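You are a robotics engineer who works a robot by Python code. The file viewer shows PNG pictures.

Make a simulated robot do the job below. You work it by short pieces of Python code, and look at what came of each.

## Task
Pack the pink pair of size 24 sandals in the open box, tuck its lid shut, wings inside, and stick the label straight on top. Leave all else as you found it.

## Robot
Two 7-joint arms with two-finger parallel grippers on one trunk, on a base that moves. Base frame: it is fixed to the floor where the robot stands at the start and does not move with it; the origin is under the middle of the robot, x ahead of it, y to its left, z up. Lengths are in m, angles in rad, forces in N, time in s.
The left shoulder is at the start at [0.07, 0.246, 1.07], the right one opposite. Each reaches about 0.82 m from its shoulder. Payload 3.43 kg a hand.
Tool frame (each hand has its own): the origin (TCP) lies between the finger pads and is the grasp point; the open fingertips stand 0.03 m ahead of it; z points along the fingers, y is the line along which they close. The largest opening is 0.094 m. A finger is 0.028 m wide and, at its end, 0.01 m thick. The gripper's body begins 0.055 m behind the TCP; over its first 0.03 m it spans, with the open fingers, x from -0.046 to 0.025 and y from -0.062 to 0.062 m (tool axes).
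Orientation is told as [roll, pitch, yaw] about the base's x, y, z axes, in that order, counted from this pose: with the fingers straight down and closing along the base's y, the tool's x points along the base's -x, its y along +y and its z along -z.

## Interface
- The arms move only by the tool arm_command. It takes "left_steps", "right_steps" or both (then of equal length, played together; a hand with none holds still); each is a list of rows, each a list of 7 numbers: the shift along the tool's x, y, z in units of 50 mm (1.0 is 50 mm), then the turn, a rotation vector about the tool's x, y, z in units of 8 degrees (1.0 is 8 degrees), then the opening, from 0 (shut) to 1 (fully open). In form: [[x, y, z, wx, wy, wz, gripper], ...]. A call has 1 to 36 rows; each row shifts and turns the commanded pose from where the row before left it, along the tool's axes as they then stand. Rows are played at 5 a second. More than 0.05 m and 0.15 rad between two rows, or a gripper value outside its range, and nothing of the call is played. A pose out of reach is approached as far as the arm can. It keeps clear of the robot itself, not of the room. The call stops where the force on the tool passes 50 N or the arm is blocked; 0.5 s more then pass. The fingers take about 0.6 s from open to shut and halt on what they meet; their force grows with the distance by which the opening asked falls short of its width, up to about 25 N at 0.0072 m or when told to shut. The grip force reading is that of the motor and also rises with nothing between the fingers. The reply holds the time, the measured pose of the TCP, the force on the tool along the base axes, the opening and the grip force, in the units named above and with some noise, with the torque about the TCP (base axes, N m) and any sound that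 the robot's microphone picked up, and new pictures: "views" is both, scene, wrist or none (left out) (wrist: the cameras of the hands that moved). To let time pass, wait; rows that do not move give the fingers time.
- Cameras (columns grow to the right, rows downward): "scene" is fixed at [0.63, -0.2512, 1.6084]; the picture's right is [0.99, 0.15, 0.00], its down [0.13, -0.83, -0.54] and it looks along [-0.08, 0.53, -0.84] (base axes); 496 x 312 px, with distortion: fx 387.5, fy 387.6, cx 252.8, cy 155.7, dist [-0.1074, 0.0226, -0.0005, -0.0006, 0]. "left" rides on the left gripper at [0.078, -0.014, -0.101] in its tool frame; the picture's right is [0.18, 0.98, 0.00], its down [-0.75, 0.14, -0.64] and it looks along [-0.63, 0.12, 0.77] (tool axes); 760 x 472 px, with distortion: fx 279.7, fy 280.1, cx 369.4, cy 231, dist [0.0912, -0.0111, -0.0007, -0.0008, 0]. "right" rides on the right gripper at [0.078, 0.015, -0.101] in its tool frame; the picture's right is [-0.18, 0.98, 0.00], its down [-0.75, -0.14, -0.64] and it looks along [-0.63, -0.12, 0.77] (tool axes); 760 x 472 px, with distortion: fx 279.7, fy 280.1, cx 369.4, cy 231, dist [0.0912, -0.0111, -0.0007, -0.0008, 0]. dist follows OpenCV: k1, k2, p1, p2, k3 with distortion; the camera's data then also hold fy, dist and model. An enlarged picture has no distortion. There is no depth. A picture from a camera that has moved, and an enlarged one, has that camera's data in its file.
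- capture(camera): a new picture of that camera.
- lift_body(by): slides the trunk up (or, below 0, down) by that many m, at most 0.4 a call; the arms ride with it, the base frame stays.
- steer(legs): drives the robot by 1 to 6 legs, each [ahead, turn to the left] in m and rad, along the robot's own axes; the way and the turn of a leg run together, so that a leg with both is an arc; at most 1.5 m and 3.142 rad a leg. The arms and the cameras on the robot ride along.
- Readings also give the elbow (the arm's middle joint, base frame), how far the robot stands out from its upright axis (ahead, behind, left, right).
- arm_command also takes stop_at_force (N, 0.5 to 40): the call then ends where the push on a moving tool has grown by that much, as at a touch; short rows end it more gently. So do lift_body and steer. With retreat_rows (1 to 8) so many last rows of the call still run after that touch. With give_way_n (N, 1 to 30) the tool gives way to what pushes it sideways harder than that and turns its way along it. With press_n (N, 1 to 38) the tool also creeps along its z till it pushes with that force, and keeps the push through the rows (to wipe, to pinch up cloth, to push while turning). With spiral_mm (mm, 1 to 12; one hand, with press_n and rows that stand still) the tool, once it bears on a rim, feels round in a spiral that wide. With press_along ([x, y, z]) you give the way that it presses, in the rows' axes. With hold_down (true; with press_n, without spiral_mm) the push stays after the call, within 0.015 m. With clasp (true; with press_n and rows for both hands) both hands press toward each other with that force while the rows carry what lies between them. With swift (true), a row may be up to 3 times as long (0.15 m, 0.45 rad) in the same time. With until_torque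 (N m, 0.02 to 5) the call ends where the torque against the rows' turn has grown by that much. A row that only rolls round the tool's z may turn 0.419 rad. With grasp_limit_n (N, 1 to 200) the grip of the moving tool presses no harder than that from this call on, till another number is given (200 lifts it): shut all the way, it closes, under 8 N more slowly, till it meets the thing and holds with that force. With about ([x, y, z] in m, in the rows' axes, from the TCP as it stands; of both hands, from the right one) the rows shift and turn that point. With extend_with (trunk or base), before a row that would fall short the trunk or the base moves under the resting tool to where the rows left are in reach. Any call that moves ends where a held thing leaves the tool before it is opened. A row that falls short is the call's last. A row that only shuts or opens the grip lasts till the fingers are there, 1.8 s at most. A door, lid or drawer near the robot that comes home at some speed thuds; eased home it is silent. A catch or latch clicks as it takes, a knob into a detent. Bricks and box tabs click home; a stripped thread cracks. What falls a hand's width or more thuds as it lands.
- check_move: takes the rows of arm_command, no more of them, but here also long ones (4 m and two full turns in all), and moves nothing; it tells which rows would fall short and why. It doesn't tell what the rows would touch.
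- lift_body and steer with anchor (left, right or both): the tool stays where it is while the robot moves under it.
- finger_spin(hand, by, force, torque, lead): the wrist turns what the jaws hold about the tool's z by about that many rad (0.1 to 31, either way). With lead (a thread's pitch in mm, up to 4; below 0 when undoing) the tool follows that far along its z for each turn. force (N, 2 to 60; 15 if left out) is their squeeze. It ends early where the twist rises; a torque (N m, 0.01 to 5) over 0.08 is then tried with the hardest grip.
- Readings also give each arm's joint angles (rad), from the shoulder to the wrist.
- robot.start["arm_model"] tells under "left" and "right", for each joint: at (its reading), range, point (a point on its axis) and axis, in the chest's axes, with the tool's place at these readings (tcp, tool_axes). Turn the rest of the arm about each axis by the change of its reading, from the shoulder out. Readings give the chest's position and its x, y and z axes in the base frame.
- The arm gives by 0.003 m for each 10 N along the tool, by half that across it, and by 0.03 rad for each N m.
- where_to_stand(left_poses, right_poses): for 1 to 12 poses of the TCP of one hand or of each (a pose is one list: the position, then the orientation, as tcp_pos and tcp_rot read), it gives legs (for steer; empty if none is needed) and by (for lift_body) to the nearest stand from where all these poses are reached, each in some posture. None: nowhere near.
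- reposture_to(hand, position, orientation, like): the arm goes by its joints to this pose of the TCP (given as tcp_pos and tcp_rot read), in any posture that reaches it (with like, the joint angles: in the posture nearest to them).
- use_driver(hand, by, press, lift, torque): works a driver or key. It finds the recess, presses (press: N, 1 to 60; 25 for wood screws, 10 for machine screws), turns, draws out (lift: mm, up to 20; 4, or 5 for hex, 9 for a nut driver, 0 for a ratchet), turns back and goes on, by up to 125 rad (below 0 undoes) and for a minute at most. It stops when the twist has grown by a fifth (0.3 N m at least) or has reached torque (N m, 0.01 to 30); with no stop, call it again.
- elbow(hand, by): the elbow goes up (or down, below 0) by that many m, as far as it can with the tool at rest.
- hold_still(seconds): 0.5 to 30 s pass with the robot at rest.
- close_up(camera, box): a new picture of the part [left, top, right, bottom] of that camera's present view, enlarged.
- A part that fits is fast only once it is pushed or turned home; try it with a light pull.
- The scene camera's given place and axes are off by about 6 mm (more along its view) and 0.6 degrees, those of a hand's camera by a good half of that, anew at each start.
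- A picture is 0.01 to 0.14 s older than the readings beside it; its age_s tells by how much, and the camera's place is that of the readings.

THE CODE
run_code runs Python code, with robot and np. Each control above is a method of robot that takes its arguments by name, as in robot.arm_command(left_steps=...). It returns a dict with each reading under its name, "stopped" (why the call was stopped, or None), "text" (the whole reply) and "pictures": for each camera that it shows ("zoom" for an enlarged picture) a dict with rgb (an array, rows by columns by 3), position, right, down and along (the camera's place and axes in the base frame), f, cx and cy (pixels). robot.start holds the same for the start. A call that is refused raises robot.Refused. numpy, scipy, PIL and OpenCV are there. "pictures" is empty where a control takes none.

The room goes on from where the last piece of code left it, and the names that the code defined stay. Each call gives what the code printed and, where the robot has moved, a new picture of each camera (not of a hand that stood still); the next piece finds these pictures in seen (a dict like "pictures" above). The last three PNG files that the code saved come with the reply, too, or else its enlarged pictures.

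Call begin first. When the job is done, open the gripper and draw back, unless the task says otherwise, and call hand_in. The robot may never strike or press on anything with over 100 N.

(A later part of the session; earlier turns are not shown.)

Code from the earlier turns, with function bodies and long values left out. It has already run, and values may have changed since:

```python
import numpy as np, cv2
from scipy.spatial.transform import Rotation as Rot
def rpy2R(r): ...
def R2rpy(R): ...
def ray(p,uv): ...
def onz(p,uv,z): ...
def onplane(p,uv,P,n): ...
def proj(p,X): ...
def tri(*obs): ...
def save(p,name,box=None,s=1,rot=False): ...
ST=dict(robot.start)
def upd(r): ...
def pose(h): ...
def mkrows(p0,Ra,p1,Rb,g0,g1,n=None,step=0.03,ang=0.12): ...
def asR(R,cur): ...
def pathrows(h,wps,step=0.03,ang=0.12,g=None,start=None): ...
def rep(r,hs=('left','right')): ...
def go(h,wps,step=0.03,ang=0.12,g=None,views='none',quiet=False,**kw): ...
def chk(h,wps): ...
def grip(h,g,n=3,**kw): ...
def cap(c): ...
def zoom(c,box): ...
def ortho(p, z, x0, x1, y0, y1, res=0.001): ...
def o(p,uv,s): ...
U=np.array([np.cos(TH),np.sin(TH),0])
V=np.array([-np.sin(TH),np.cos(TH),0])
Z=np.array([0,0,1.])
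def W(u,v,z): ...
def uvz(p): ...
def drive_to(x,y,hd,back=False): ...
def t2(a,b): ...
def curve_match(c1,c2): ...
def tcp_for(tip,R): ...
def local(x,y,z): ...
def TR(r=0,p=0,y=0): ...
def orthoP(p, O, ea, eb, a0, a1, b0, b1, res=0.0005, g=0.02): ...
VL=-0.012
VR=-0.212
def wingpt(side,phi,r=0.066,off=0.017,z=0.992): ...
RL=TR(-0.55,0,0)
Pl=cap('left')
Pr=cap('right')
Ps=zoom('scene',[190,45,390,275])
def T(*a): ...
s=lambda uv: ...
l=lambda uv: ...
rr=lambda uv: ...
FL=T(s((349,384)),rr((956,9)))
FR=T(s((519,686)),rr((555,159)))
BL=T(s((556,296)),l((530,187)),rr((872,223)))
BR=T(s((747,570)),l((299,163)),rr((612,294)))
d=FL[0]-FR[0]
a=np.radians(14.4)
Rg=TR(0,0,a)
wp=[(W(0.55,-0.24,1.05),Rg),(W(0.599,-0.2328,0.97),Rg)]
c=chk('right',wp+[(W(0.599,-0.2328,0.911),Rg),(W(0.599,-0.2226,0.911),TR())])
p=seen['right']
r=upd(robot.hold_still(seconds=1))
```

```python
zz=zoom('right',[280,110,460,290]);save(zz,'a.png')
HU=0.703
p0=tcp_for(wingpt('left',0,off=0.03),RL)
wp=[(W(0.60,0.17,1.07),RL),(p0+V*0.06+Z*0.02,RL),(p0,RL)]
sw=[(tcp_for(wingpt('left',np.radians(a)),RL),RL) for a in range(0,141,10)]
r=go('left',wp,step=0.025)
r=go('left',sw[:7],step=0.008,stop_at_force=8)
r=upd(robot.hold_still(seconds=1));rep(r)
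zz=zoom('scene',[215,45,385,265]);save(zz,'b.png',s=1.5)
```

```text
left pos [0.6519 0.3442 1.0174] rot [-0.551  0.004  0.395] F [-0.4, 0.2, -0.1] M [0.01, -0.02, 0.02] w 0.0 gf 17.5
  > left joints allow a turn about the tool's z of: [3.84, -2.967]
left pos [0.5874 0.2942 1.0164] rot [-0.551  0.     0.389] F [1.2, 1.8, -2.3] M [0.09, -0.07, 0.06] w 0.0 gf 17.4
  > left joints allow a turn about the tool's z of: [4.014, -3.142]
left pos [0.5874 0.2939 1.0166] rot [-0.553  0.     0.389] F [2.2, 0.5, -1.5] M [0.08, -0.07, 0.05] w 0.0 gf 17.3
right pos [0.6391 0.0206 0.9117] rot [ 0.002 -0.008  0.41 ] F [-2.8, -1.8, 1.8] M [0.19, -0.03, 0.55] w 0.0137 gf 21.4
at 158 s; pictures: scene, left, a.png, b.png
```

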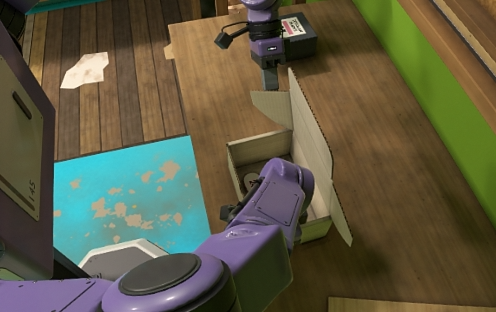

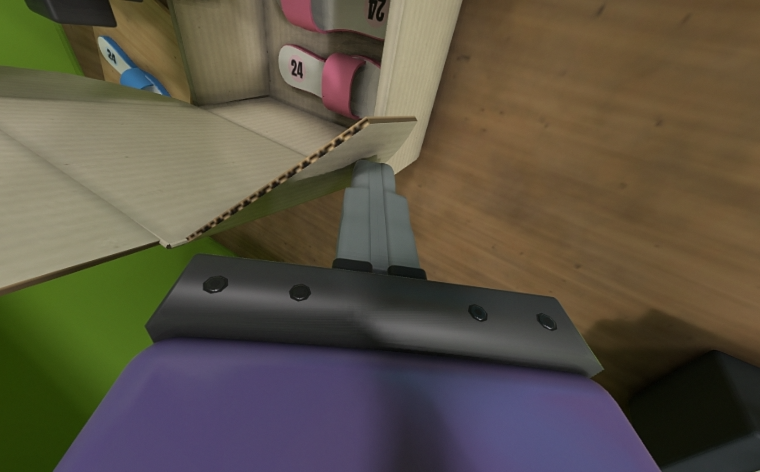

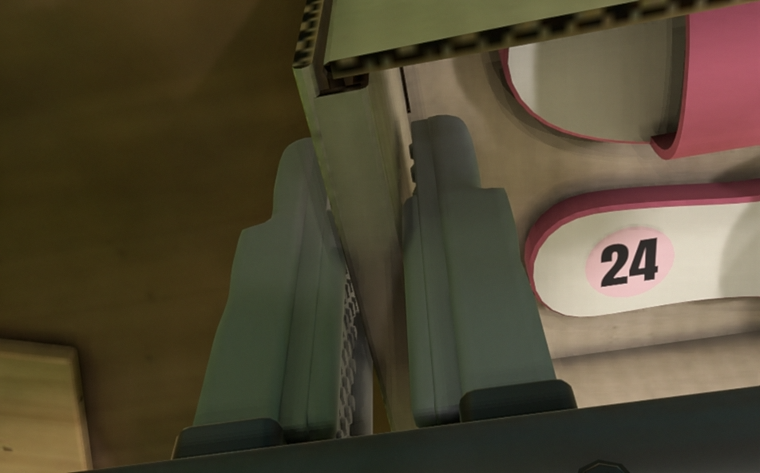

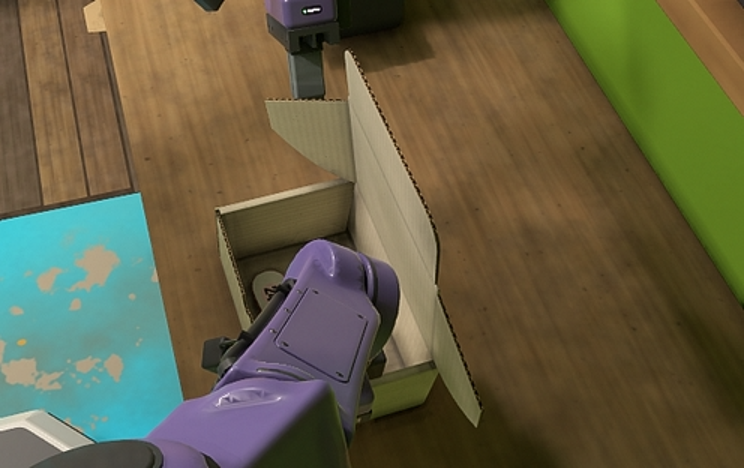

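```python
Pl=seen['left']
print('lidTL',T(o(zz,(349,96),1.5),(Pl,(168,244))))
print('wing tip',T(o(zz,(265,100),1.5),(Pl,(368,118))))
print('wing tip2',T(o(zz,(270,125),1.5),(Pl,(415,119))))
print('FL',uvz(onz(zz,np.array((215,208))/1.5,0.921)),'BL',uvz(onz(zz,np.array((353,180))/1.5,0.921)))
zl=zoom('left',[300,60,460,200])
```

```text
lidTL (array([ 0.6698, -0.0128,  1.0712]), [0.0006, 0.0006])
wing tip (array([0.6068, 0.0419, 1.0246]), [0.0005, 0.0005])
wing tip2 (array([0.6131, 0.0439, 0.9844]), [0.0015, 0.0015])
FL [0.5428 0.0004 0.921 ] BL [0.6918 0.0011 0.921 ]
at 158 s; pictures: 144_zoom.png
```

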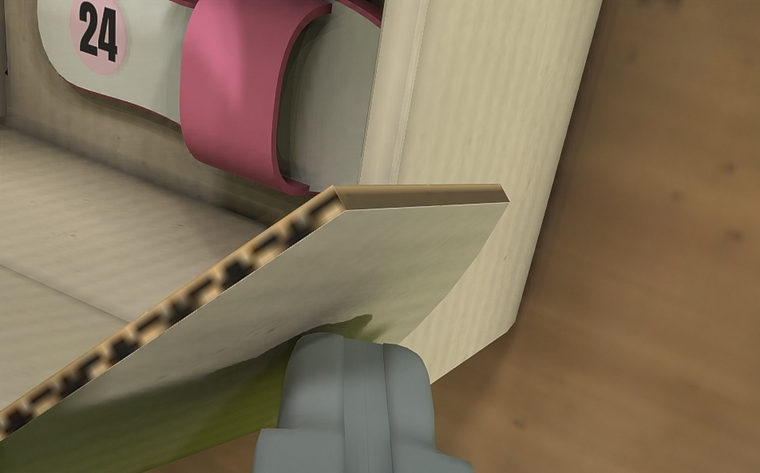

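```python
HU=0.688
RL2=TR(-0.6,-0.2,0)
def swp(side,angs,R,**k): return [(tcp_for(wingpt(side,np.radians(a),**k),R),R) for a in angs]
r=go('left',swp('left',[65,75,85,95],RL2,r=0.062,off=0.012),step=0.008,ang=0.05,stop_at_force=8)
r=upd(robot.hold_still(seconds=1));rep(r)
zz=zoom('scene',[215,45,385,265]);save(zz,'a.png',s=1.5)
if not r['stopped']:
    r=go('left',swp('left',[105,115,125,135],RL2,r=0.062,off=0.012),step=0.008,stop_at_force=8)
    r=upd(robot.hold_still(seconds=1.5));rep(r)
    zz=zoom('scene',[215,45,385,265]);save(zz,'b.png',s=1.5)
```

```text
left pos [0.5692 0.2476 1.0153] rot [-0.593 -0.203  0.392] F [0.2, 2.8, 0.9] M [0.07, 0.02, 0.05] w 0.0 gf 17.6
  > left joints allow a turn about the tool's z of: [4.014, -3.665]
left pos [0.5696 0.2471 1.0151] rot [-0.593 -0.203  0.392] F [0.0, 2.3, -1.0] M [0.02, -0.04, 0.04] w 0.0 gf 17.3
right pos [0.6391 0.0207 0.9116] rot [-0.003 -0.004  0.401] F [-0.9, -2.8, 0.6] M [-0.04, 0.01, 0.25] w 0.0134 gf 20.7
left pos [0.5929 0.2109 1.0165] rot [-0.603 -0.201  0.386] F [-1.0, 2.8, 0.5] M [0.03, 0.01, 0.04] w 0.0 gf 17.8
  > left joints allow a turn about the tool's z of: [4.189, -3.491]
left pos [0.5931 0.2107 1.0167] rot [-0.603 -0.201  0.386] F [-0.5, 0.9, -0.5] M [0.01, 0.02, 0.02] w 0.0 gf 17.2
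right pos [0.6393 0.0205 0.9114] rot [-0.004  0.     0.391] F [1.4, -2.0, 1.0] M [-0.06, 0.14, -0.02] w 0.0133 gf 19.8
at 165 s; pictures: scene, left, a.png, b.png
```

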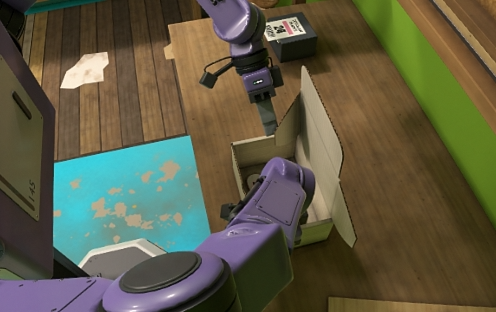

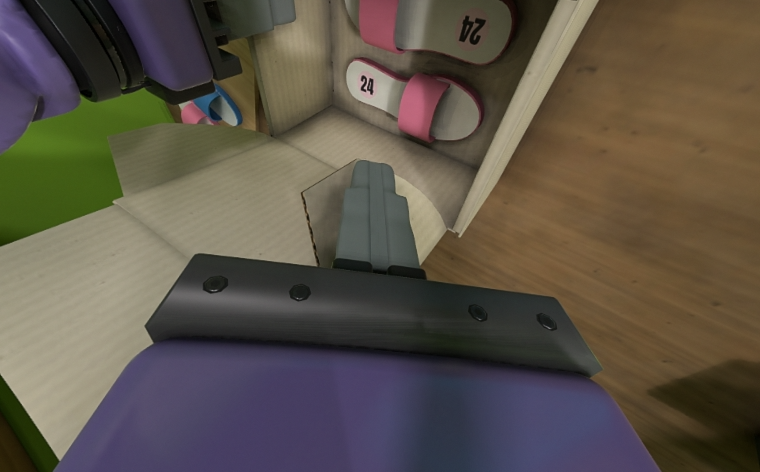

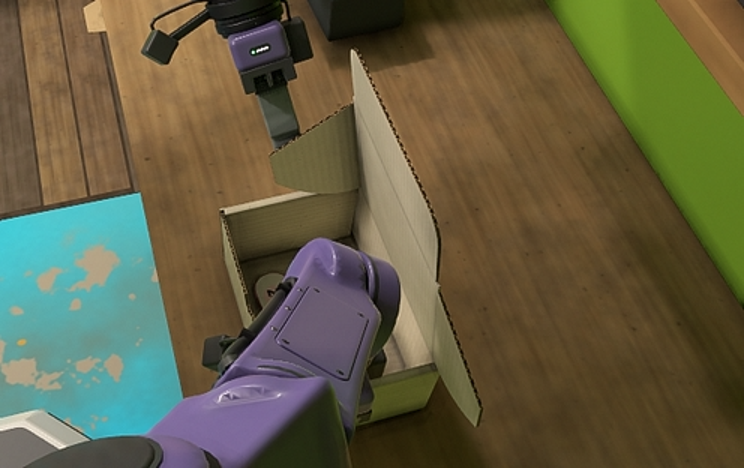

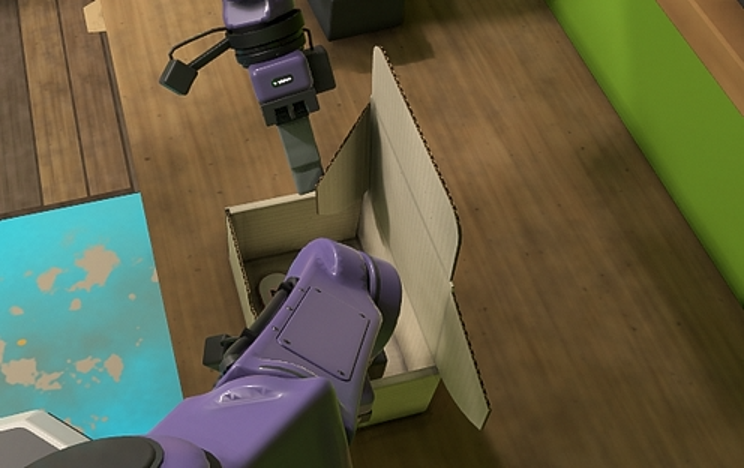

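```python
Pl=seen['left']
print('wing tip',T(o(zz,(316,186),1.5),(Pl,(302,192))))
r=go('left',swp('left',[120,105,90,75,60],RL2,r=0.066,off=0.012),step=0.01,quiet=True)
r=go('left',[(W(0.62,0.12,1.04),RL2)],step=0.02)
r=upd(robot.hold_still(seconds=2));rep(r)
zz=zoom('scene',[215,45,385,265]);save(zz,'b.png',s=1.5)
```

```text
wing tip (array([ 0.6273, -0.0671,  1.0229]), [0.0001, 0.0001])
left pos [0.5274 0.3476 1.0374] rot [-0.598 -0.195  0.391] F [0.6, -0.1, -0.9] M [0.0, 0.04, -0.04] w 0.0 gf 17.5
  > left joints allow a turn about the tool's z of: [3.665, -3.665]
left pos [0.5276 0.3478 1.0373] rot [-0.595 -0.196  0.394] F [-0.3, -0.7, 1.0] M [-0.01, -0.01, 0.0] w 0.0 gf 17.0
right pos [0.6389 0.022  0.9118] rot [ 0.    -0.003  0.393] F [-0.4, -0.1, 1.1] M [0.06, 0.0, 0.01] w 0.0133 gf 19.8
at 171 s; pictures: scene, left, b.png
```

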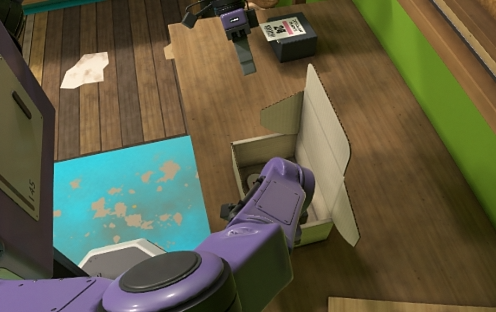

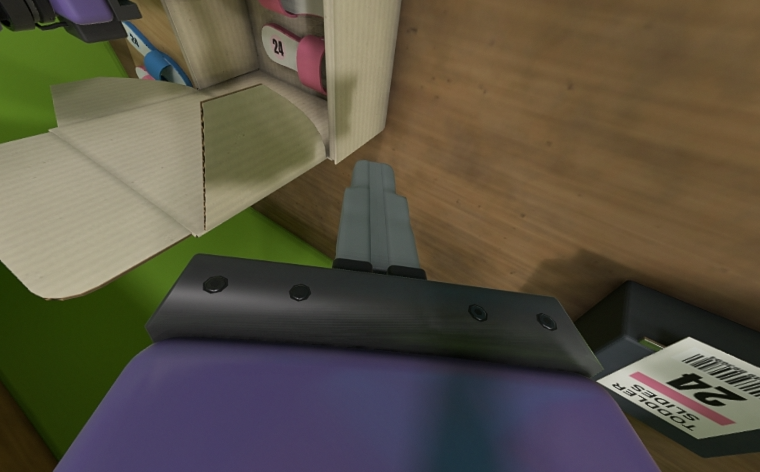

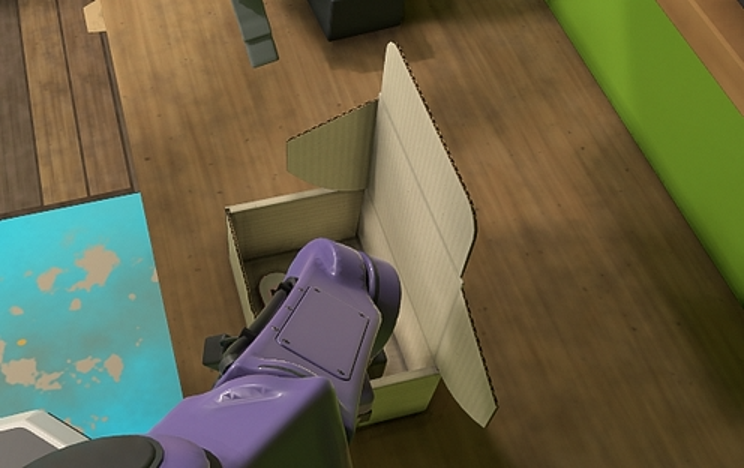

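```python
Pl=seen['left']
print('wing tip',T(o(zz,(287,141),1.5),(Pl,(202,101))))
print('lid TL',T(o(zz,(378,95),1.5),(Pl,(197,235))))
r=upd(robot.hold_still(seconds=15))
P2_=cap('left')
save(np.hstack([Pl['rgb'][50:260,130:360],P2_['rgb'][50:260,130:360]]),'a.png',s=2.5)
```

```text
wing tip (array([ 0.614 , -0.0133,  1.0258]), [0.0001, 0.0001])
lid TL (array([ 0.6988, -0.0118,  1.0662]), [0.0012, 0.0012])
at 186 s; pictures: scene, a.png
```

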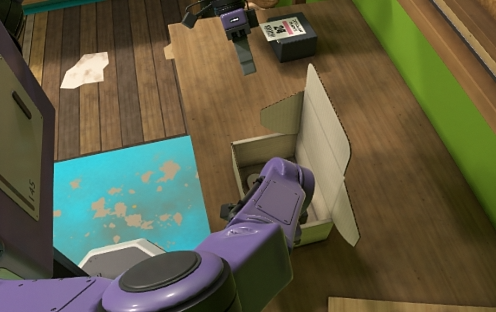

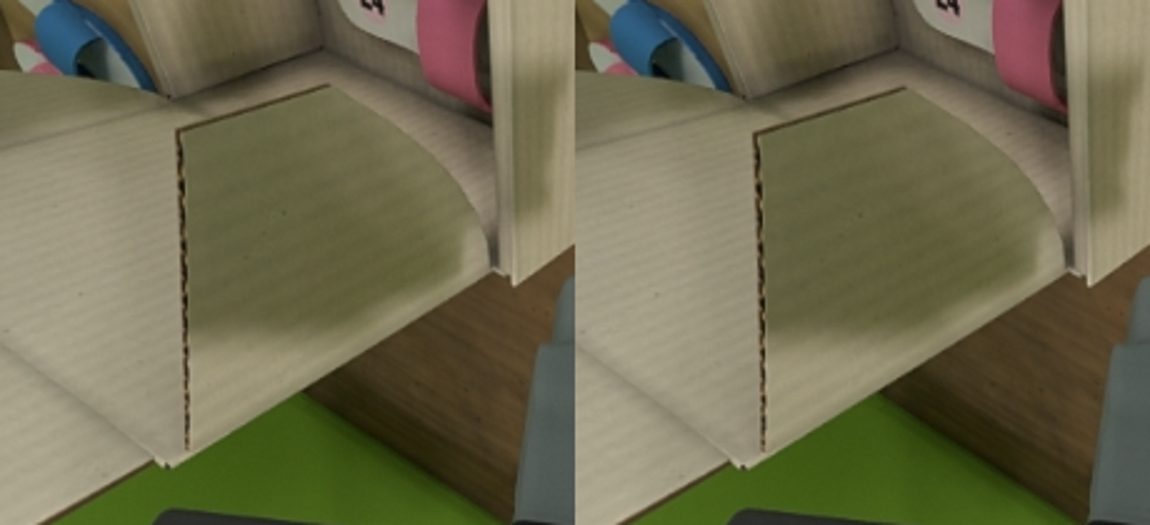

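```python
FU,FZ=0.699,1.069
def flap_pose(a,d=0.03,v=-0.08,FU=FU,FZ=FZ):
    # a: fold angle of the flap from upright toward the robot
    R=Rot.from_rotvec(-V*a).as_matrix()@TR(0,0,-np.pi/2)
    tip=W(FU,v,FZ)-R[:,2]*d
    return tcp_for(tip,R),R
print(uvz(flap_pose(1.57)[1][:,2]),uvz(flap_pose(0)[1][:,0]))
wp=[(W(0.62,0.12,1.20),TR(-0.2,0,-0.6)),flap_pose(0,d=0.10)]
chk('left',wp+[flap_pose(0)])
chk('left',wp+[flap_pose(0)]+[flap_pose(np.radians(a)) for a in range(15,121,15)])
```

```text
[ 1.      0.     -0.0008] [0. 1. 0.]
every row is in reach
every row is in reach
at 186 s; pictures: scene
```

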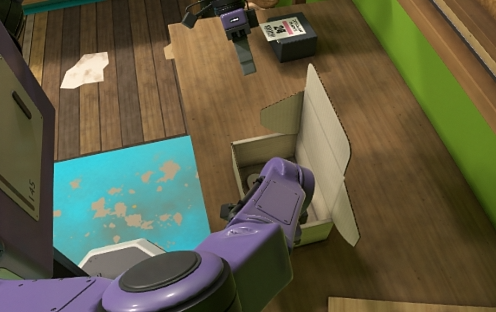

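```python
r=go('left',[(W(0.62,0.12,1.21),TR(-0.2,0,-0.6)),flap_pose(0,d=0.105)],g=0.35,step=0.025)
print(uvz(ST['left_elbow']),ST['left_joint angles'])
```

```text
left pos [0.6767 0.1899 1.2042] rot [-0.001  0.    -1.187] F [0.6, -0.1, 1.2] M [-0.01, 0.01, 0.01] w 0.033 gf 0.1
  > left joints allow a turn about the tool's z of: [3.491, -3.491]
[0.4298 0.1149 1.3576] [2.121, -0.021, 1.07, 0.815, -0.183, -1.99, -0.225]
at 190 s; pictures: scene, left
```

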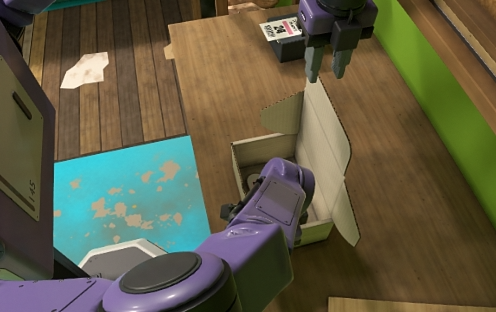

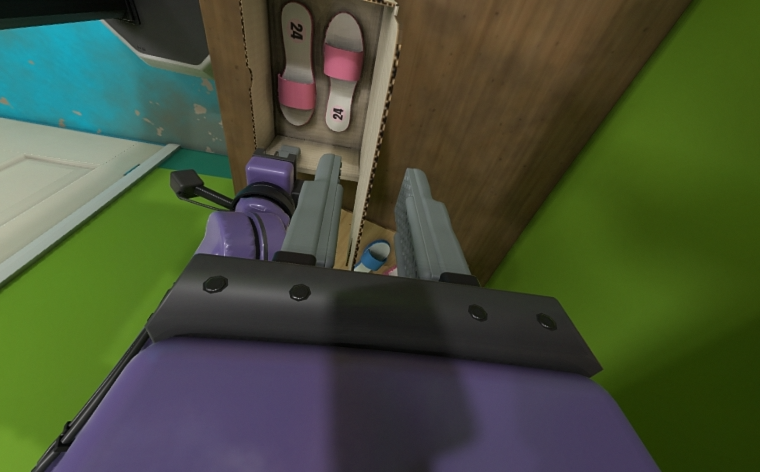

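```python
p=seen['left']
print([uvz(onz(p,uv,1.148)) for uv in[(396,65),(380,140),(366,205),(356,255)]])
print([uvz(onz(p,uv,1.069)) for uv in[(396,8)]])
r=go('left',[flap_pose(0,d=0.03,FU=0.698)],step=0.012,stop_at_force=4)
zl=zoom('left',[250,0,510,280])
```

```text
[array([ 0.701 , -0.0297,  1.148 ]), array([ 0.7009, -0.0662,  1.148 ]), array([ 0.7007, -0.1116,  1.148 ]), array([ 0.7011, -0.1597,  1.148 ])]
[array([ 0.7024, -0.0128,  1.069 ])]
left pos [0.6741 0.1922 1.1311] rot [ 0.001 -0.001 -1.187] F [0.3, -0.5, -0.8] M [0.03, -0.03, 0.04] w 0.033 gf 0.1
  > left joints allow a turn about the tool's z of: [3.491, -3.665]
at 193 s; pictures: scene, left, 166_zoom.png
```

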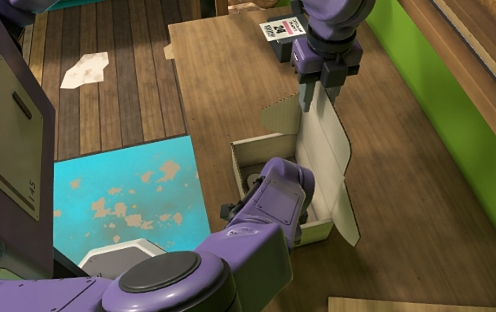

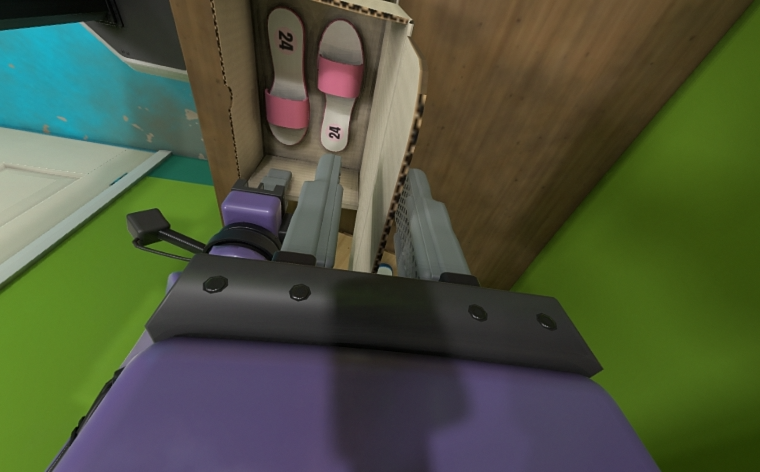

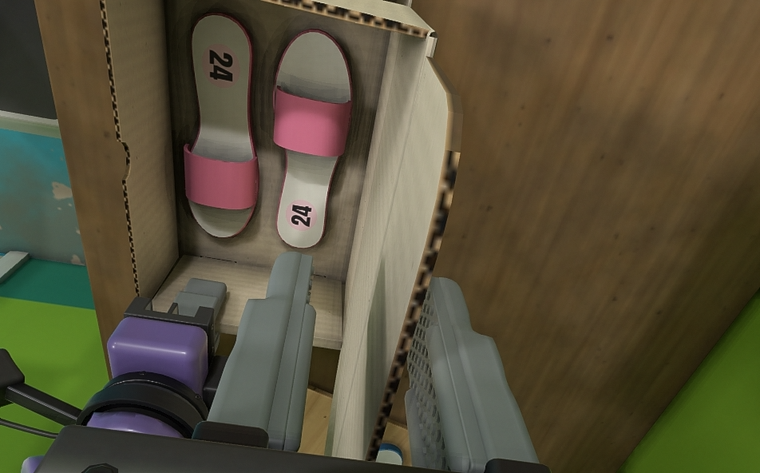

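```python
r=go('left',[flap_pose(0,FU=0.700)],quiet=True)
r=grip('left',0.085,n=4)
for a0,a1 in[(0,30),(30,60)]:
    r=go('left',[flap_pose(np.radians(a),FU=0.700) for a in np.arange(a0+5,a1+1,5)],step=0.01,ang=0.09,stop_at_force=12,quiet=True)
    st=r['stopped']
    r=upd(robot.hold_still(seconds=0.8));rep(r)
    if st: break
zz=zoom('scene',[215,25,385,245])
```

```text
left pos [0.6798 0.1908 1.1272] rot [ 0.003 -0.001 -1.178] F [0.5, 0.9, 0.8] M [0.01, 0.0, -0.01] w 0.0085 gf 1.4
  > left joints allow a turn about the tool's z of: [3.491, -3.665]
left pos [0.6482 0.1803 1.1239] rot [ 0.521 -0.002 -1.18 ] F [-2.5, 1.8, 4.4] M [-0.11, 0.17, -0.06] w 0.0094 gf 4.1
right pos [0.6386 0.0219 0.9119] rot [-0.002 -0.006  0.392] F [1.0, 0.1, -0.1] M [0.03, 0.01, 0.0] w 0.0133 gf 20.4
left pos [0.6328 0.1728 1.1005] rot [ 0.969  0.001 -1.179] F [-1.2, 0.5, -2.5] M [0.01, 0.01, -0.01] w 0.0086 gf 1.1
STOPPED: stopped in row 6 (left hand): the force on the tool changed by as much as was asked; the commanded pose now lies on the row's line, as far along as the tool got
  > left joints allow a turn about the tool's z of: [2.967, -2.269]
  > the right wrist leant on something, up to 20 N
  > stopped in row 6 (left hand): the force on the tool changed by as much as was asked; the commanded pose now lies on the row's line, as far along as the tool got
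left pos [0.6333 0.1711 1.1029] rot [ 0.961  0.005 -1.179] F [-1.2, 1.5, -3.8] M [-0.02, -0.07, 0.01] w 0.0087 gf 1.8
right pos [0.6383 0.0235 0.9172] rot [ 0.    -0.008  0.396] F [-2.1, 8.6, 2.7] M [-0.09, -0.08, 0.16] w 0.0133 gf 20.1
  > the right wrist leant on something, up to 15 N
at 201 s; pictures: scene, right, left, 174_zoom.png
```

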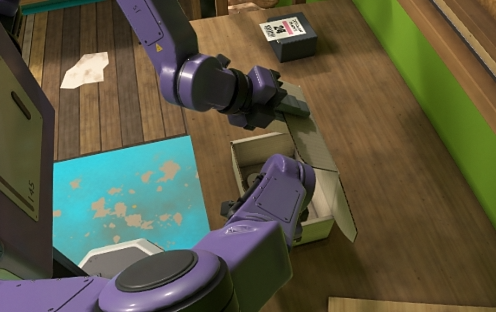

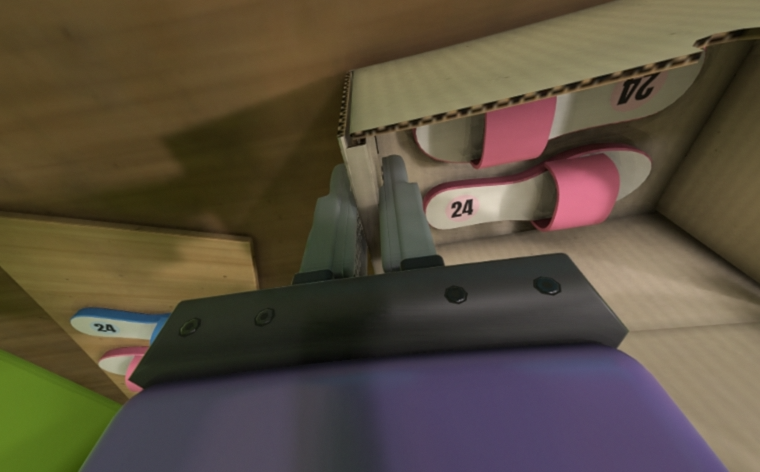

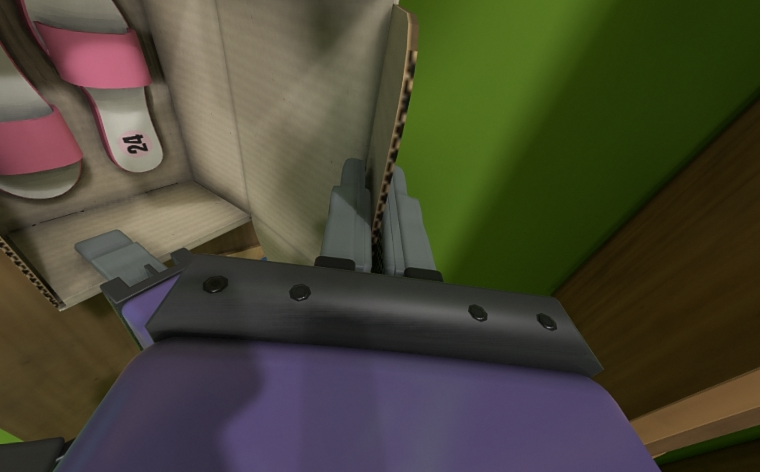

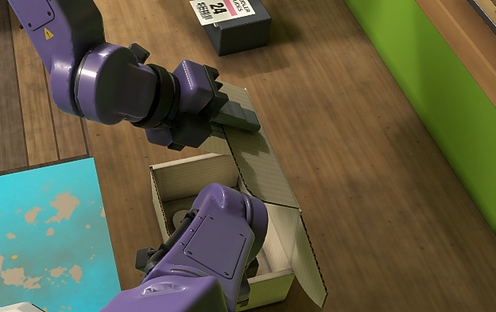

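```python
r=go('left',[flap_pose(np.radians(a),FU=0.700) for a in [50,45,40,35,30,25,20]],step=0.01,ang=0.09,quiet=True)
r=upd(robot.hold_still(seconds=0.8));rep(r)
Rh=TR(0,-0.6,0);tipH=W(0.605,-0.2215,0.888)
chk('right',[(tcp_for(tipH,Rh),Rh)])
```

```text
left pos [0.6608 0.1855 1.1249] rot [ 0.35  -0.002 -1.181] F [-0.4, 0.1, -0.5] M [0.01, -0.04, 0.0] w 0.0087 gf 1.6
right pos [0.6392 0.0216 0.9131] rot [-0.002 -0.007  0.394] F [-0.6, -0.1, -1.2] M [0.02, -0.05, 0.02] w 0.0133 gf 20.1
every row is in reach
at 204 s; pictures: scene, right, left
```

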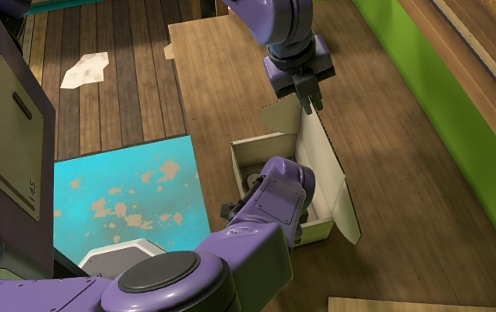

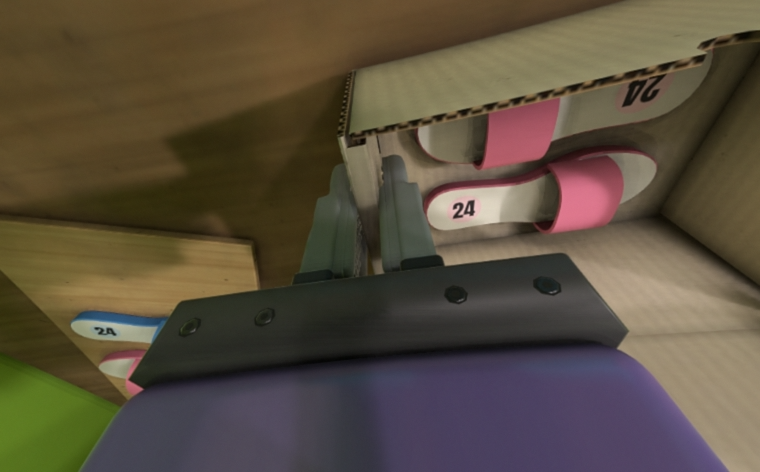

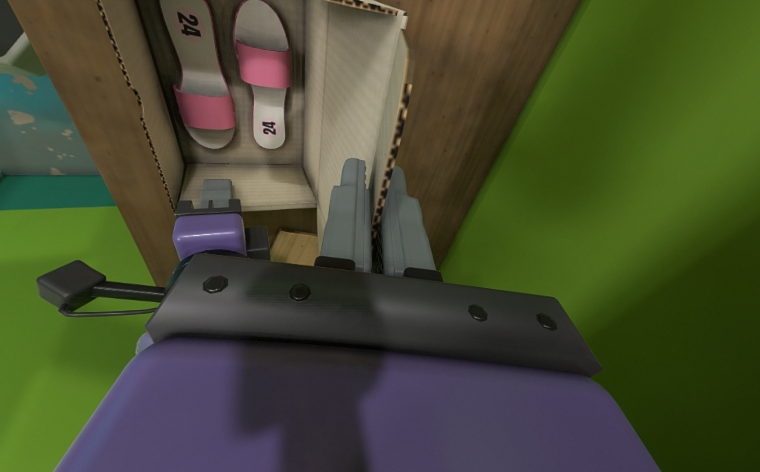

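```python
tipH=W(0.613,-0.2215,0.886)
r=grip('right',0.33,n=3)
r=go('right',[(tcp_for(tipH,Rh),Rh)],step=0.01,ang=0.08,stop_at_force=6)
r=grip('right',0.0,n=1,grasp_limit_n=25)
r=grip('right',0.0,n=3)
print(uvz(ST['right_elbow']))
```

```text
right pos [0.6395 0.0217 0.9128] rot [-0.002 -0.007  0.394] F [0.3, -0.4, 0.4] M [0.01, -0.03, -0.01] w 0.0315 gf 0.2
  > right joints allow a turn about the tool's z of: [2.618, -4.538]
right pos [0.6351 0.0219 0.9116] rot [ 0.001 -0.6    0.389] F [-0.2, -0.1, -0.1] M [0.0, -0.03, -0.01] w 0.0315 gf 0.0
  > right joints allow a turn about the tool's z of: [0.873, -1.571]
right pos [0.6351 0.0222 0.9116] rot [ 0.003 -0.6    0.389] F [-0.4, 1.3, -1.3] M [0.04, -0.01, 0.05] w 0.0134 gf 24.9
  > right joints allow a turn about the tool's z of: [0.873, -1.571]
right pos [0.6351 0.0222 0.9116] rot [ 0.003 -0.6    0.391] F [-1.6, 1.1, 0.5] M [0.06, 0.04, 0.11] w 0.0134 gf 25.1
  > right joints allow a turn about the tool's z of: [0.873, -1.571]
[ 0.4351 -0.3814  1.3578]
at 208 s; pictures: scene, right
```

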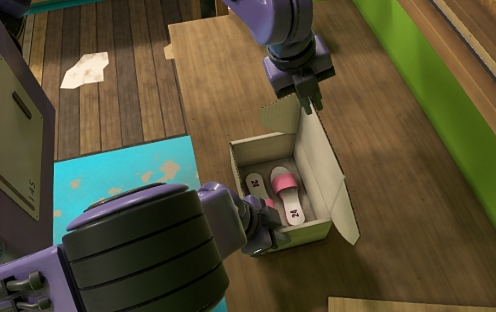

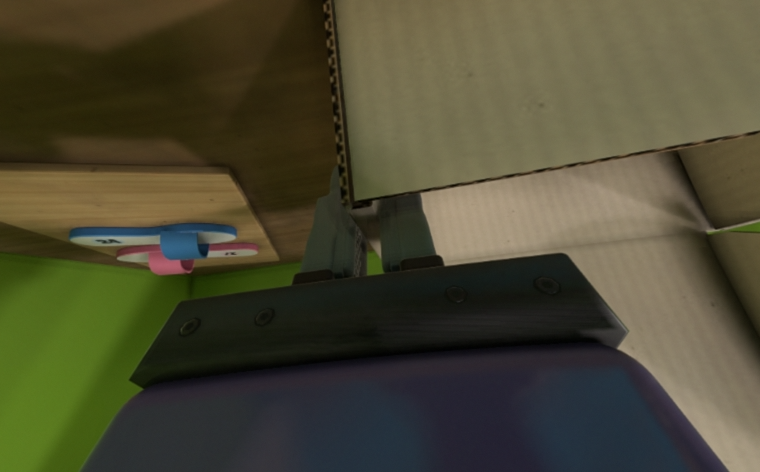

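```python
for a0,a1 in[(20,50),(50,70),(70,90)]:
    r=go('left',[flap_pose(np.radians(a),FU=0.700) for a in np.arange(a0+5,a1+1,5)],step=0.01,ang=0.09,stop_at_force=12,quiet=True)
    st=r['stopped']
    r=upd(robot.hold_still(seconds=0.8));rep(r)
    if st: break
print(uvz(ST['left_elbow']))
zz=zoom('scene',[195,45,385,265])
```

```text
left pos [0.635  0.1739 1.1079] rot [ 0.875 -0.004 -1.189] F [-1.1, -0.7, 3.6] M [-0.04, 0.09, -0.03] w 0.0089 gf 1.1
right pos [0.635  0.0219 0.9115] rot [ 0.001 -0.6    0.389] F [0.7, 0.0, 0.4] M [-0.01, 0.01, 0.0] w 0.0134 gf 25.0
left pos [0.6249 0.1714 1.0896] rot [ 1.221  0.003 -1.179] F [-0.9, -0.7, 3.0] M [-0.03, 0.07, 0.0] w 0.0089 gf 1.6
right pos [0.6348 0.0219 0.9116] rot [ 0.001 -0.597  0.389] F [-0.6, 0.6, -0.2] M [0.02, -0.02, 0.0] w 0.0134 gf 25.0
left pos [0.6231 0.1687 1.0699] rot [ 1.568  0.003 -1.177] F [-1.3, -0.5, 2.2] M [-0.02, 0.03, 0.0] w 0.0084 gf 1.1
right pos [0.6351 0.0218 0.9115] rot [ 0.003 -0.6    0.387] F [0.6, -0.4, 0.0] M [-0.02, -0.03, -0.01] w 0.0134 gf 24.7
[0.4159 0.0728 1.3633]
at 216 s; pictures: scene, left, 191_zoom.png
```

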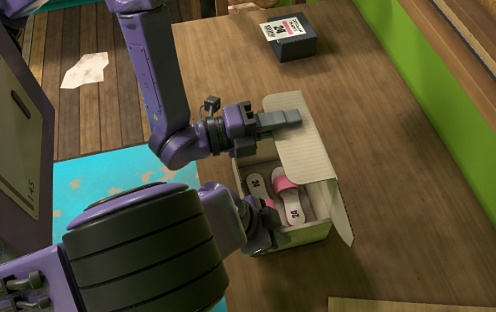

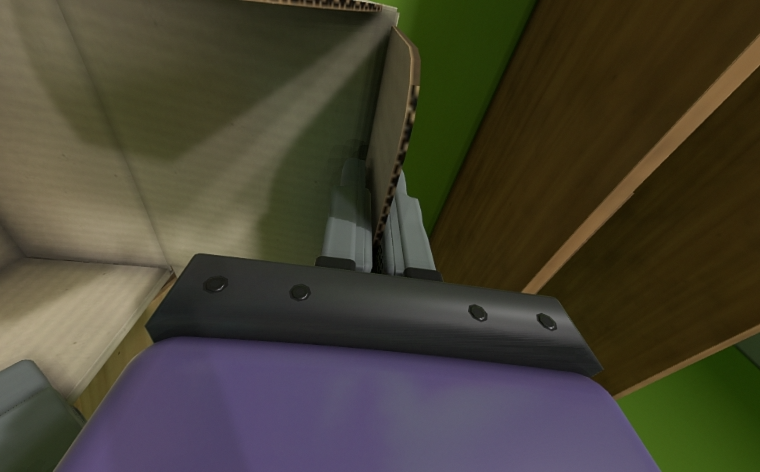

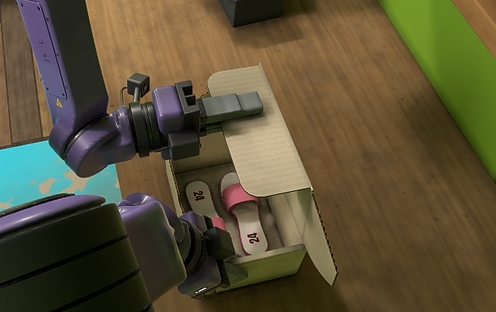

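```python
for a0,a1 in[(90,105),(105,115)]:
    r=go('left',[flap_pose(np.radians(a),FU=0.703) for a in np.arange(a0+5,a1+1,5)],step=0.01,ang=0.09,stop_at_force=10,quiet=True)
    st=r['stopped']
    r=upd(robot.hold_still(seconds=0.8));rep(r)
    if st: break
zz=zoom('scene',[195,45,385,265]);save(zz,'a.png',s=1.5)
Pl=cap('left');save(Pl,'b.png')
```

```text
left pos [0.6273 0.169  1.053 ] rot [ 1.833 -0.002 -1.185] F [-0.1, -1.7, 3.0] M [0.02, 0.0, 0.0] w 0.0085 gf 1.4
right pos [0.635  0.0218 0.9116] rot [ 0.003 -0.6    0.385] F [1.4, 1.0, -0.8] M [0.0, 0.0, -0.03] w 0.0134 gf 25.2
left pos [0.6311 0.1722 1.0444] rot [ 2.004  0.002 -1.186] F [-1.2, -1.7, 2.8] M [-0.06, -0.02, 0.0] w 0.0085 gf 1.9
right pos [0.6349 0.0219 0.9117] rot [ 0.002 -0.6    0.385] F [-0.7, 1.5, -0.7] M [0.01, 0.02, -0.07] w 0.0134 gf 25.4
at 220 s; pictures: scene, left, a.png, b.png
```

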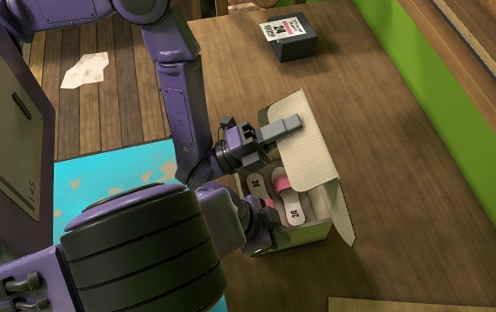

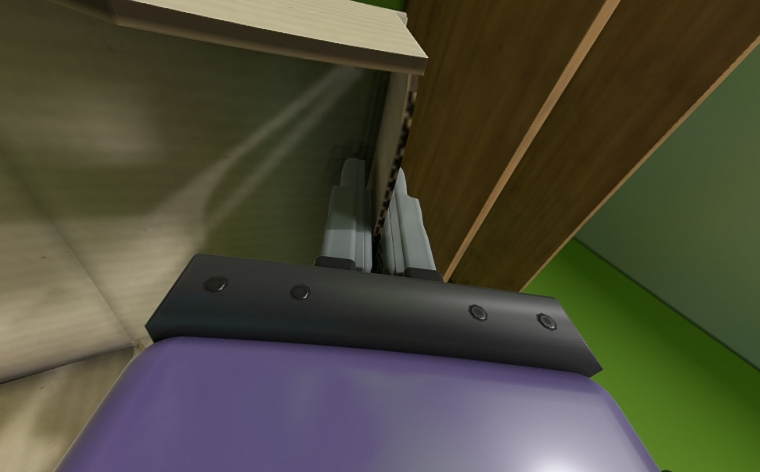

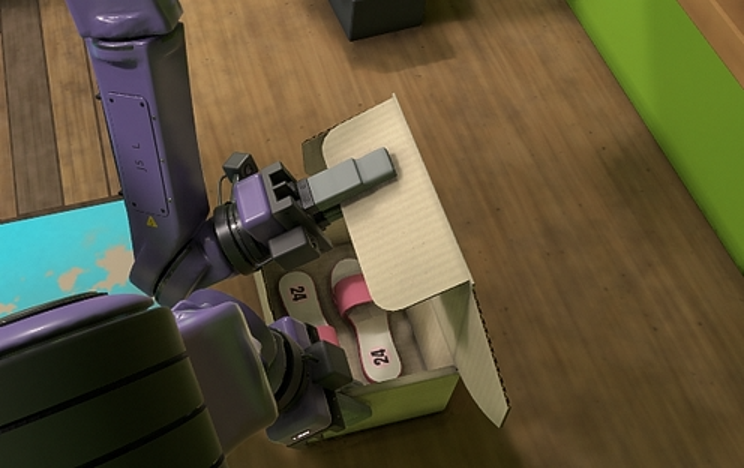

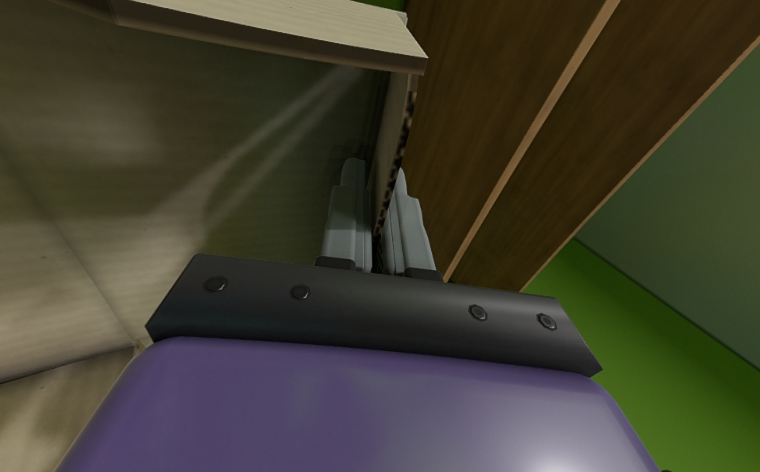

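```python
r=go('left',[flap_pose(np.radians(a),FU=0.702) for a in np.arange(110,69,-5)],step=0.01,ang=0.09,quiet=True)
r=grip('left',0.4,n=3)
r=go('left',[flap_pose(np.radians(70),d=0.115,FU=0.702)],step=0.015,stop_at_force=6)
r=upd(robot.hold_still(seconds=1));rep(r)
zz=zoom('scene',[195,45,385,265]);save(zz,'a.png',s=1.5)
```

```text
left pos [0.6267 0.1725 1.0884] rot [ 1.226 -0.001 -1.176] F [0.1, 0.2, -0.2] M [0.01, -0.01, 0.0] w 0.0369 gf 0.0
  > left joints allow a turn about the tool's z of: [1.571, -2.967]
left pos [0.5556 0.1396 1.1182] rot [ 1.226 -0.001 -1.176] F [-0.9, -0.1, -0.6] M [0.02, 0.01, -0.01] w 0.0369 gf 0.0
  > left joints allow a turn about the tool's z of: [3.491, -1.745]
left pos [0.5558 0.1396 1.1181] rot [ 1.226 -0.001 -1.176] F [-0.1, -0.6, 0.1] M [-0.03, -0.03, 0.02] w 0.0369 gf 0.0
right pos [0.6351 0.0219 0.9115] rot [ 0.001 -0.599  0.39 ] F [-0.4, 0.3, -0.3] M [0.03, 0.07, 0.04] w 0.0134 gf 24.6
at 228 s; pictures: scene, left, a.png
```

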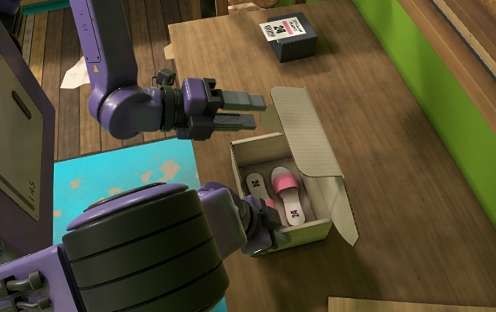

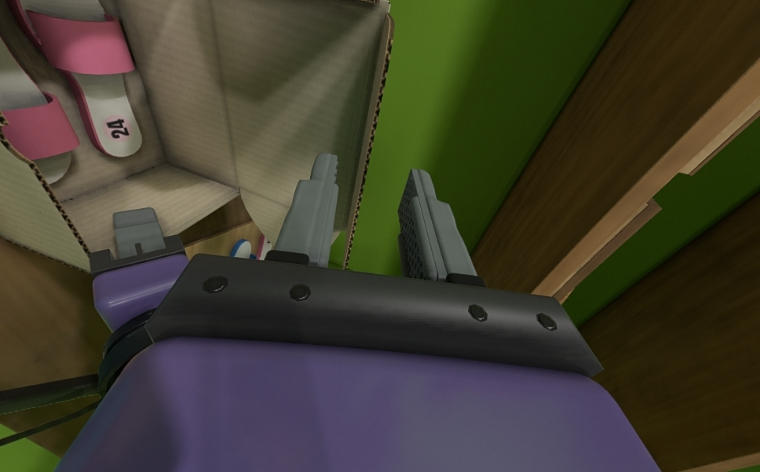

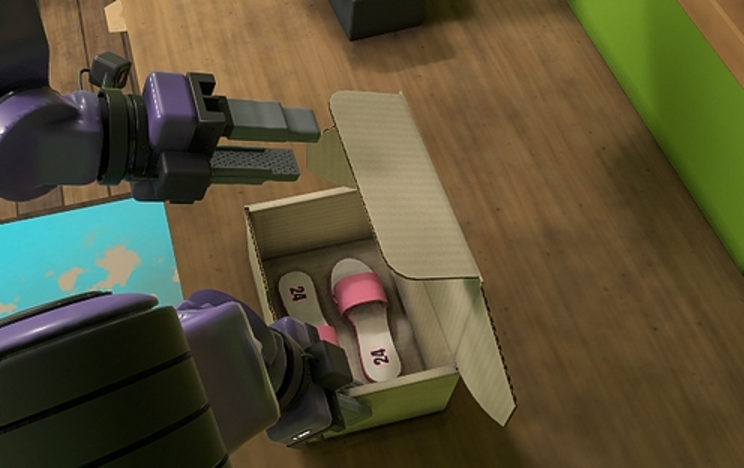

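```python
RhL=TR(0,-0.62,0);tipHL=W(0.607,-0.003,0.886)
pre=tcp_for(tipHL,RhL)-RhL[:,2]*0.075
wp=[(W(0.54,0.03,1.08),TR(0.3,-0.7,-0.4)),(pre,RhL)]
c=chk('left',wp+[(tcp_for(tipHL,RhL),RhL)])
if 'every row' in c['text']:
    r=go('left',wp,g=0.36,step=0.02,ang=0.1,stop_at_force=8);print(uvz(ST['left_elbow']))
```

```text
every row is in reach
left pos [0.5045 0.2053 0.9715] rot [ 0.002 -0.62   0.385] F [0.5, 0.2, 0.3] M [0.01, -0.02, -0.02] w 0.0341 gf 0.0
  > left joints allow a turn about the tool's z of: [4.014, -0.698]
[0.4113 0.2594 1.3358]
at 239 s; pictures: scene, left
```

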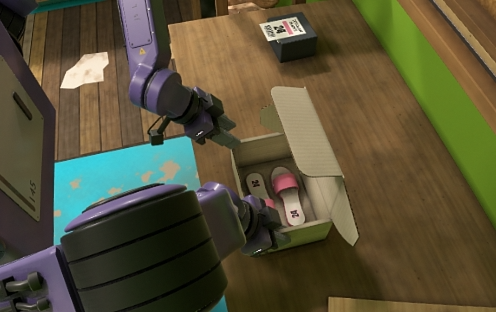

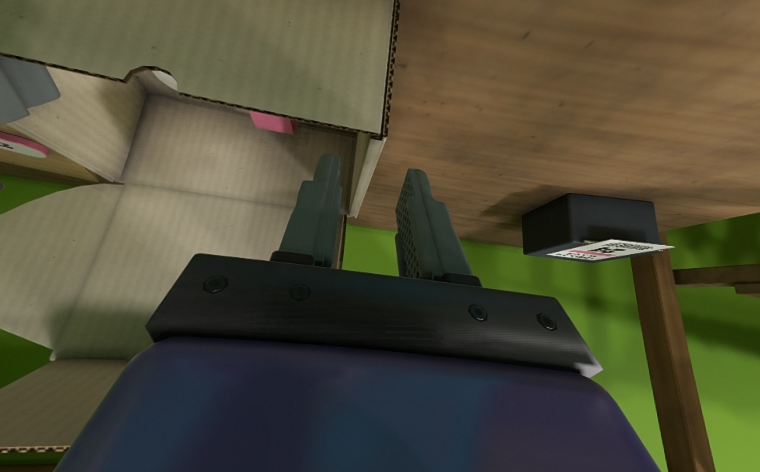

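```python
p=seen['left']
print([uvz(onz(p,uv,0.921)) for uv in[(386,140),(370,138),(356,216),(348,215),(122,183)]])
r=go('left',[(tcp_for(tipHL,RhL),RhL)],step=0.01,stop_at_force=5)
r=grip('right',0.36,n=3)
r=grip('left',0.0,n=1,grasp_limit_n=25)
r=grip('left',0.0,n=3)
p,R=pose('right')
r=go('right',[(p-R[:,2]*0.02+Z*0.06,R)],step=0.015,stop_at_force=6)
rep(r)
```

```text
[array([0.5538, 0.0024, 0.921 ]), array([ 0.5546, -0.0062,  0.921 ]), array([0.6947, 0.0004, 0.921 ]), array([ 0.6953, -0.0078,  0.921 ]), array([ 0.7016, -0.2126,  0.921 ])]
left pos [0.5456 0.2202 0.9094] rot [ 0.002 -0.62   0.385] F [-0.2, -1.0, -1.2] M [-0.01, 0.0, 0.01] w 0.0341 gf 0.0
  > left joints allow a turn about the tool's z of: [2.793, -0.873]
right pos [0.6352 0.0221 0.9114] rot [ 0.001 -0.598  0.379] F [1.3, -0.2, 0.4] M [0.02, -0.01, -0.03] w 0.0332 gf 0.0
  > right joints allow a turn about the tool's z of: [0.873, -1.571]
left pos [0.5458 0.2203 0.9091] rot [ 0.002 -0.62   0.385] F [0.6, -0.3, 0.7] M [-0.02, -0.03, 0.04] w 0.0139 gf 25.5
  > left joints allow a turn about the tool's z of: [2.793, -0.873]
left pos [0.5459 0.2203 0.9091] rot [ 0.002 -0.62   0.385] F [-0.1, 0.0, -0.3] M [-0.02, -0.21, 0.05] w 0.0139 gf 24.6
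  > left joints allow a turn about the tool's z of: [2.793, -0.873]
right pos [0.6255 0.0163 0.9883] rot [ 0.001 -0.598  0.379] F [-0.6, -0.7, 0.7] M [-0.01, 0.0, -0.02] w 0.0332 gf 0.1
  > right joints allow a turn about the tool's z of: [0.698, -1.92]
left pos [0.5458 0.2203 0.9091] rot [ 0.    -0.62   0.385] F [-0.8, -0.9, -0.2] M [-0.08, -0.09, -0.08] w 0.0139 gf 25.1
right pos [0.6255 0.0163 0.9883] rot [ 0.001 -0.598  0.379] F [-0.6, -0.7, 0.7] M [-0.01, 0.0, -0.02] w 0.0332 gf 0.1
  > right joints allow a turn about the tool's z of: [0.698, -1.92]
at 248 s; pictures: scene, right, left
```

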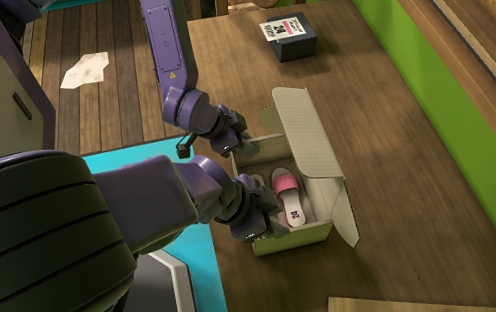

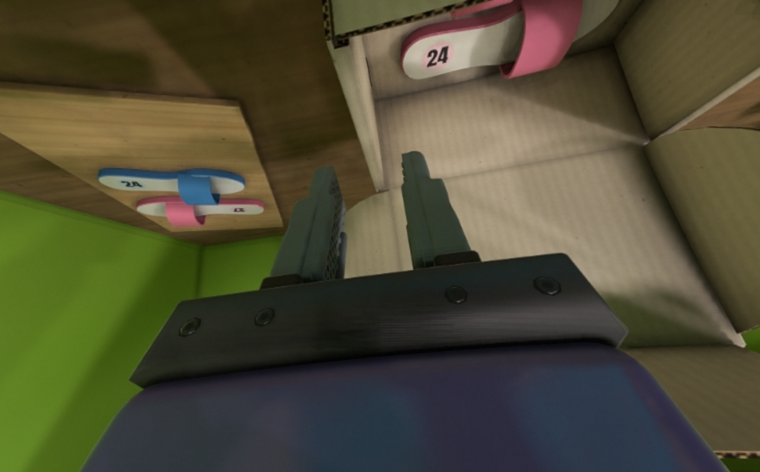

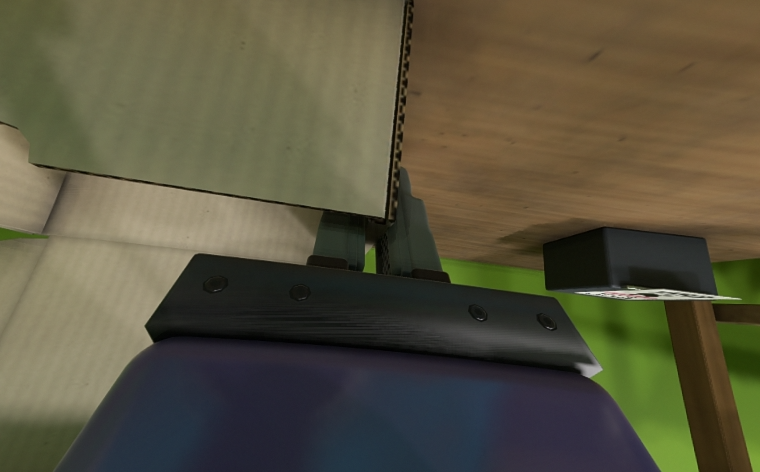

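```python
def wpose(side,a,R,hu,r=0.064,z=0.992,extra=0):
    s=1 if side=='left' else -1;phi=np.radians(a)
    d=s*V*np.cos(phi)-U*np.sin(phi);n=U*np.cos(phi)+s*V*np.sin(phi)
    off=0.012*abs(n@R[:,0])+0.01*abs(n@R[:,1])+0.0015+extra
    return tcp_for(W(hu,VL if s>0 else VR,z)+r*d+off*n,R),R
RR0=TR(0.7,0,0);RR1=TR(1.05,-0.15,0)
p0,_=wpose('right',0,RR0,0.703,extra=0.015)
wp=[(W(0.58,-0.30,1.02),TR(0.3,-0.4,0)),(W(0.64,-0.37,1.03),RR0),(p0-V*0.065+Z*0.01,RR0),(p0,RR0)]
def Rint(Ra,Rb,t): return Ra@Rot.from_rotvec(Rot.from_matrix(Ra.T@Rb).as_rotvec()*np.clip(t,0,1)).as_matrix()
def hu(a): return np.interp(a,[0,40,60,90,135],[0.703,0.688,0.686,0.688,0.695])
swR=[wpose('right',a,Rint(RR0,RR1,(a-30)/60),hu(a)) for a in range(0,131,10)]
c=chk('right',wp+swR)
if 'every row' in c['text']:
    r=go('right',wp,g=0.0,step=0.02,stop_at_force=6);print(uvz(ST['right_elbow']))
```

```text
every row is in reach
right pos [0.7879 0.0048 1.0146] rot [ 0.698 -0.001  0.393] F [0.9, 0.4, 0.5] M [-0.04, 0.02, 0.0] w 0.0001 gf 17.3
  > right joints allow a turn about the tool's z of: [1.222, -5.236]
[ 0.4513 -0.3189  1.3216]
at 262 s; pictures: scene, right
```

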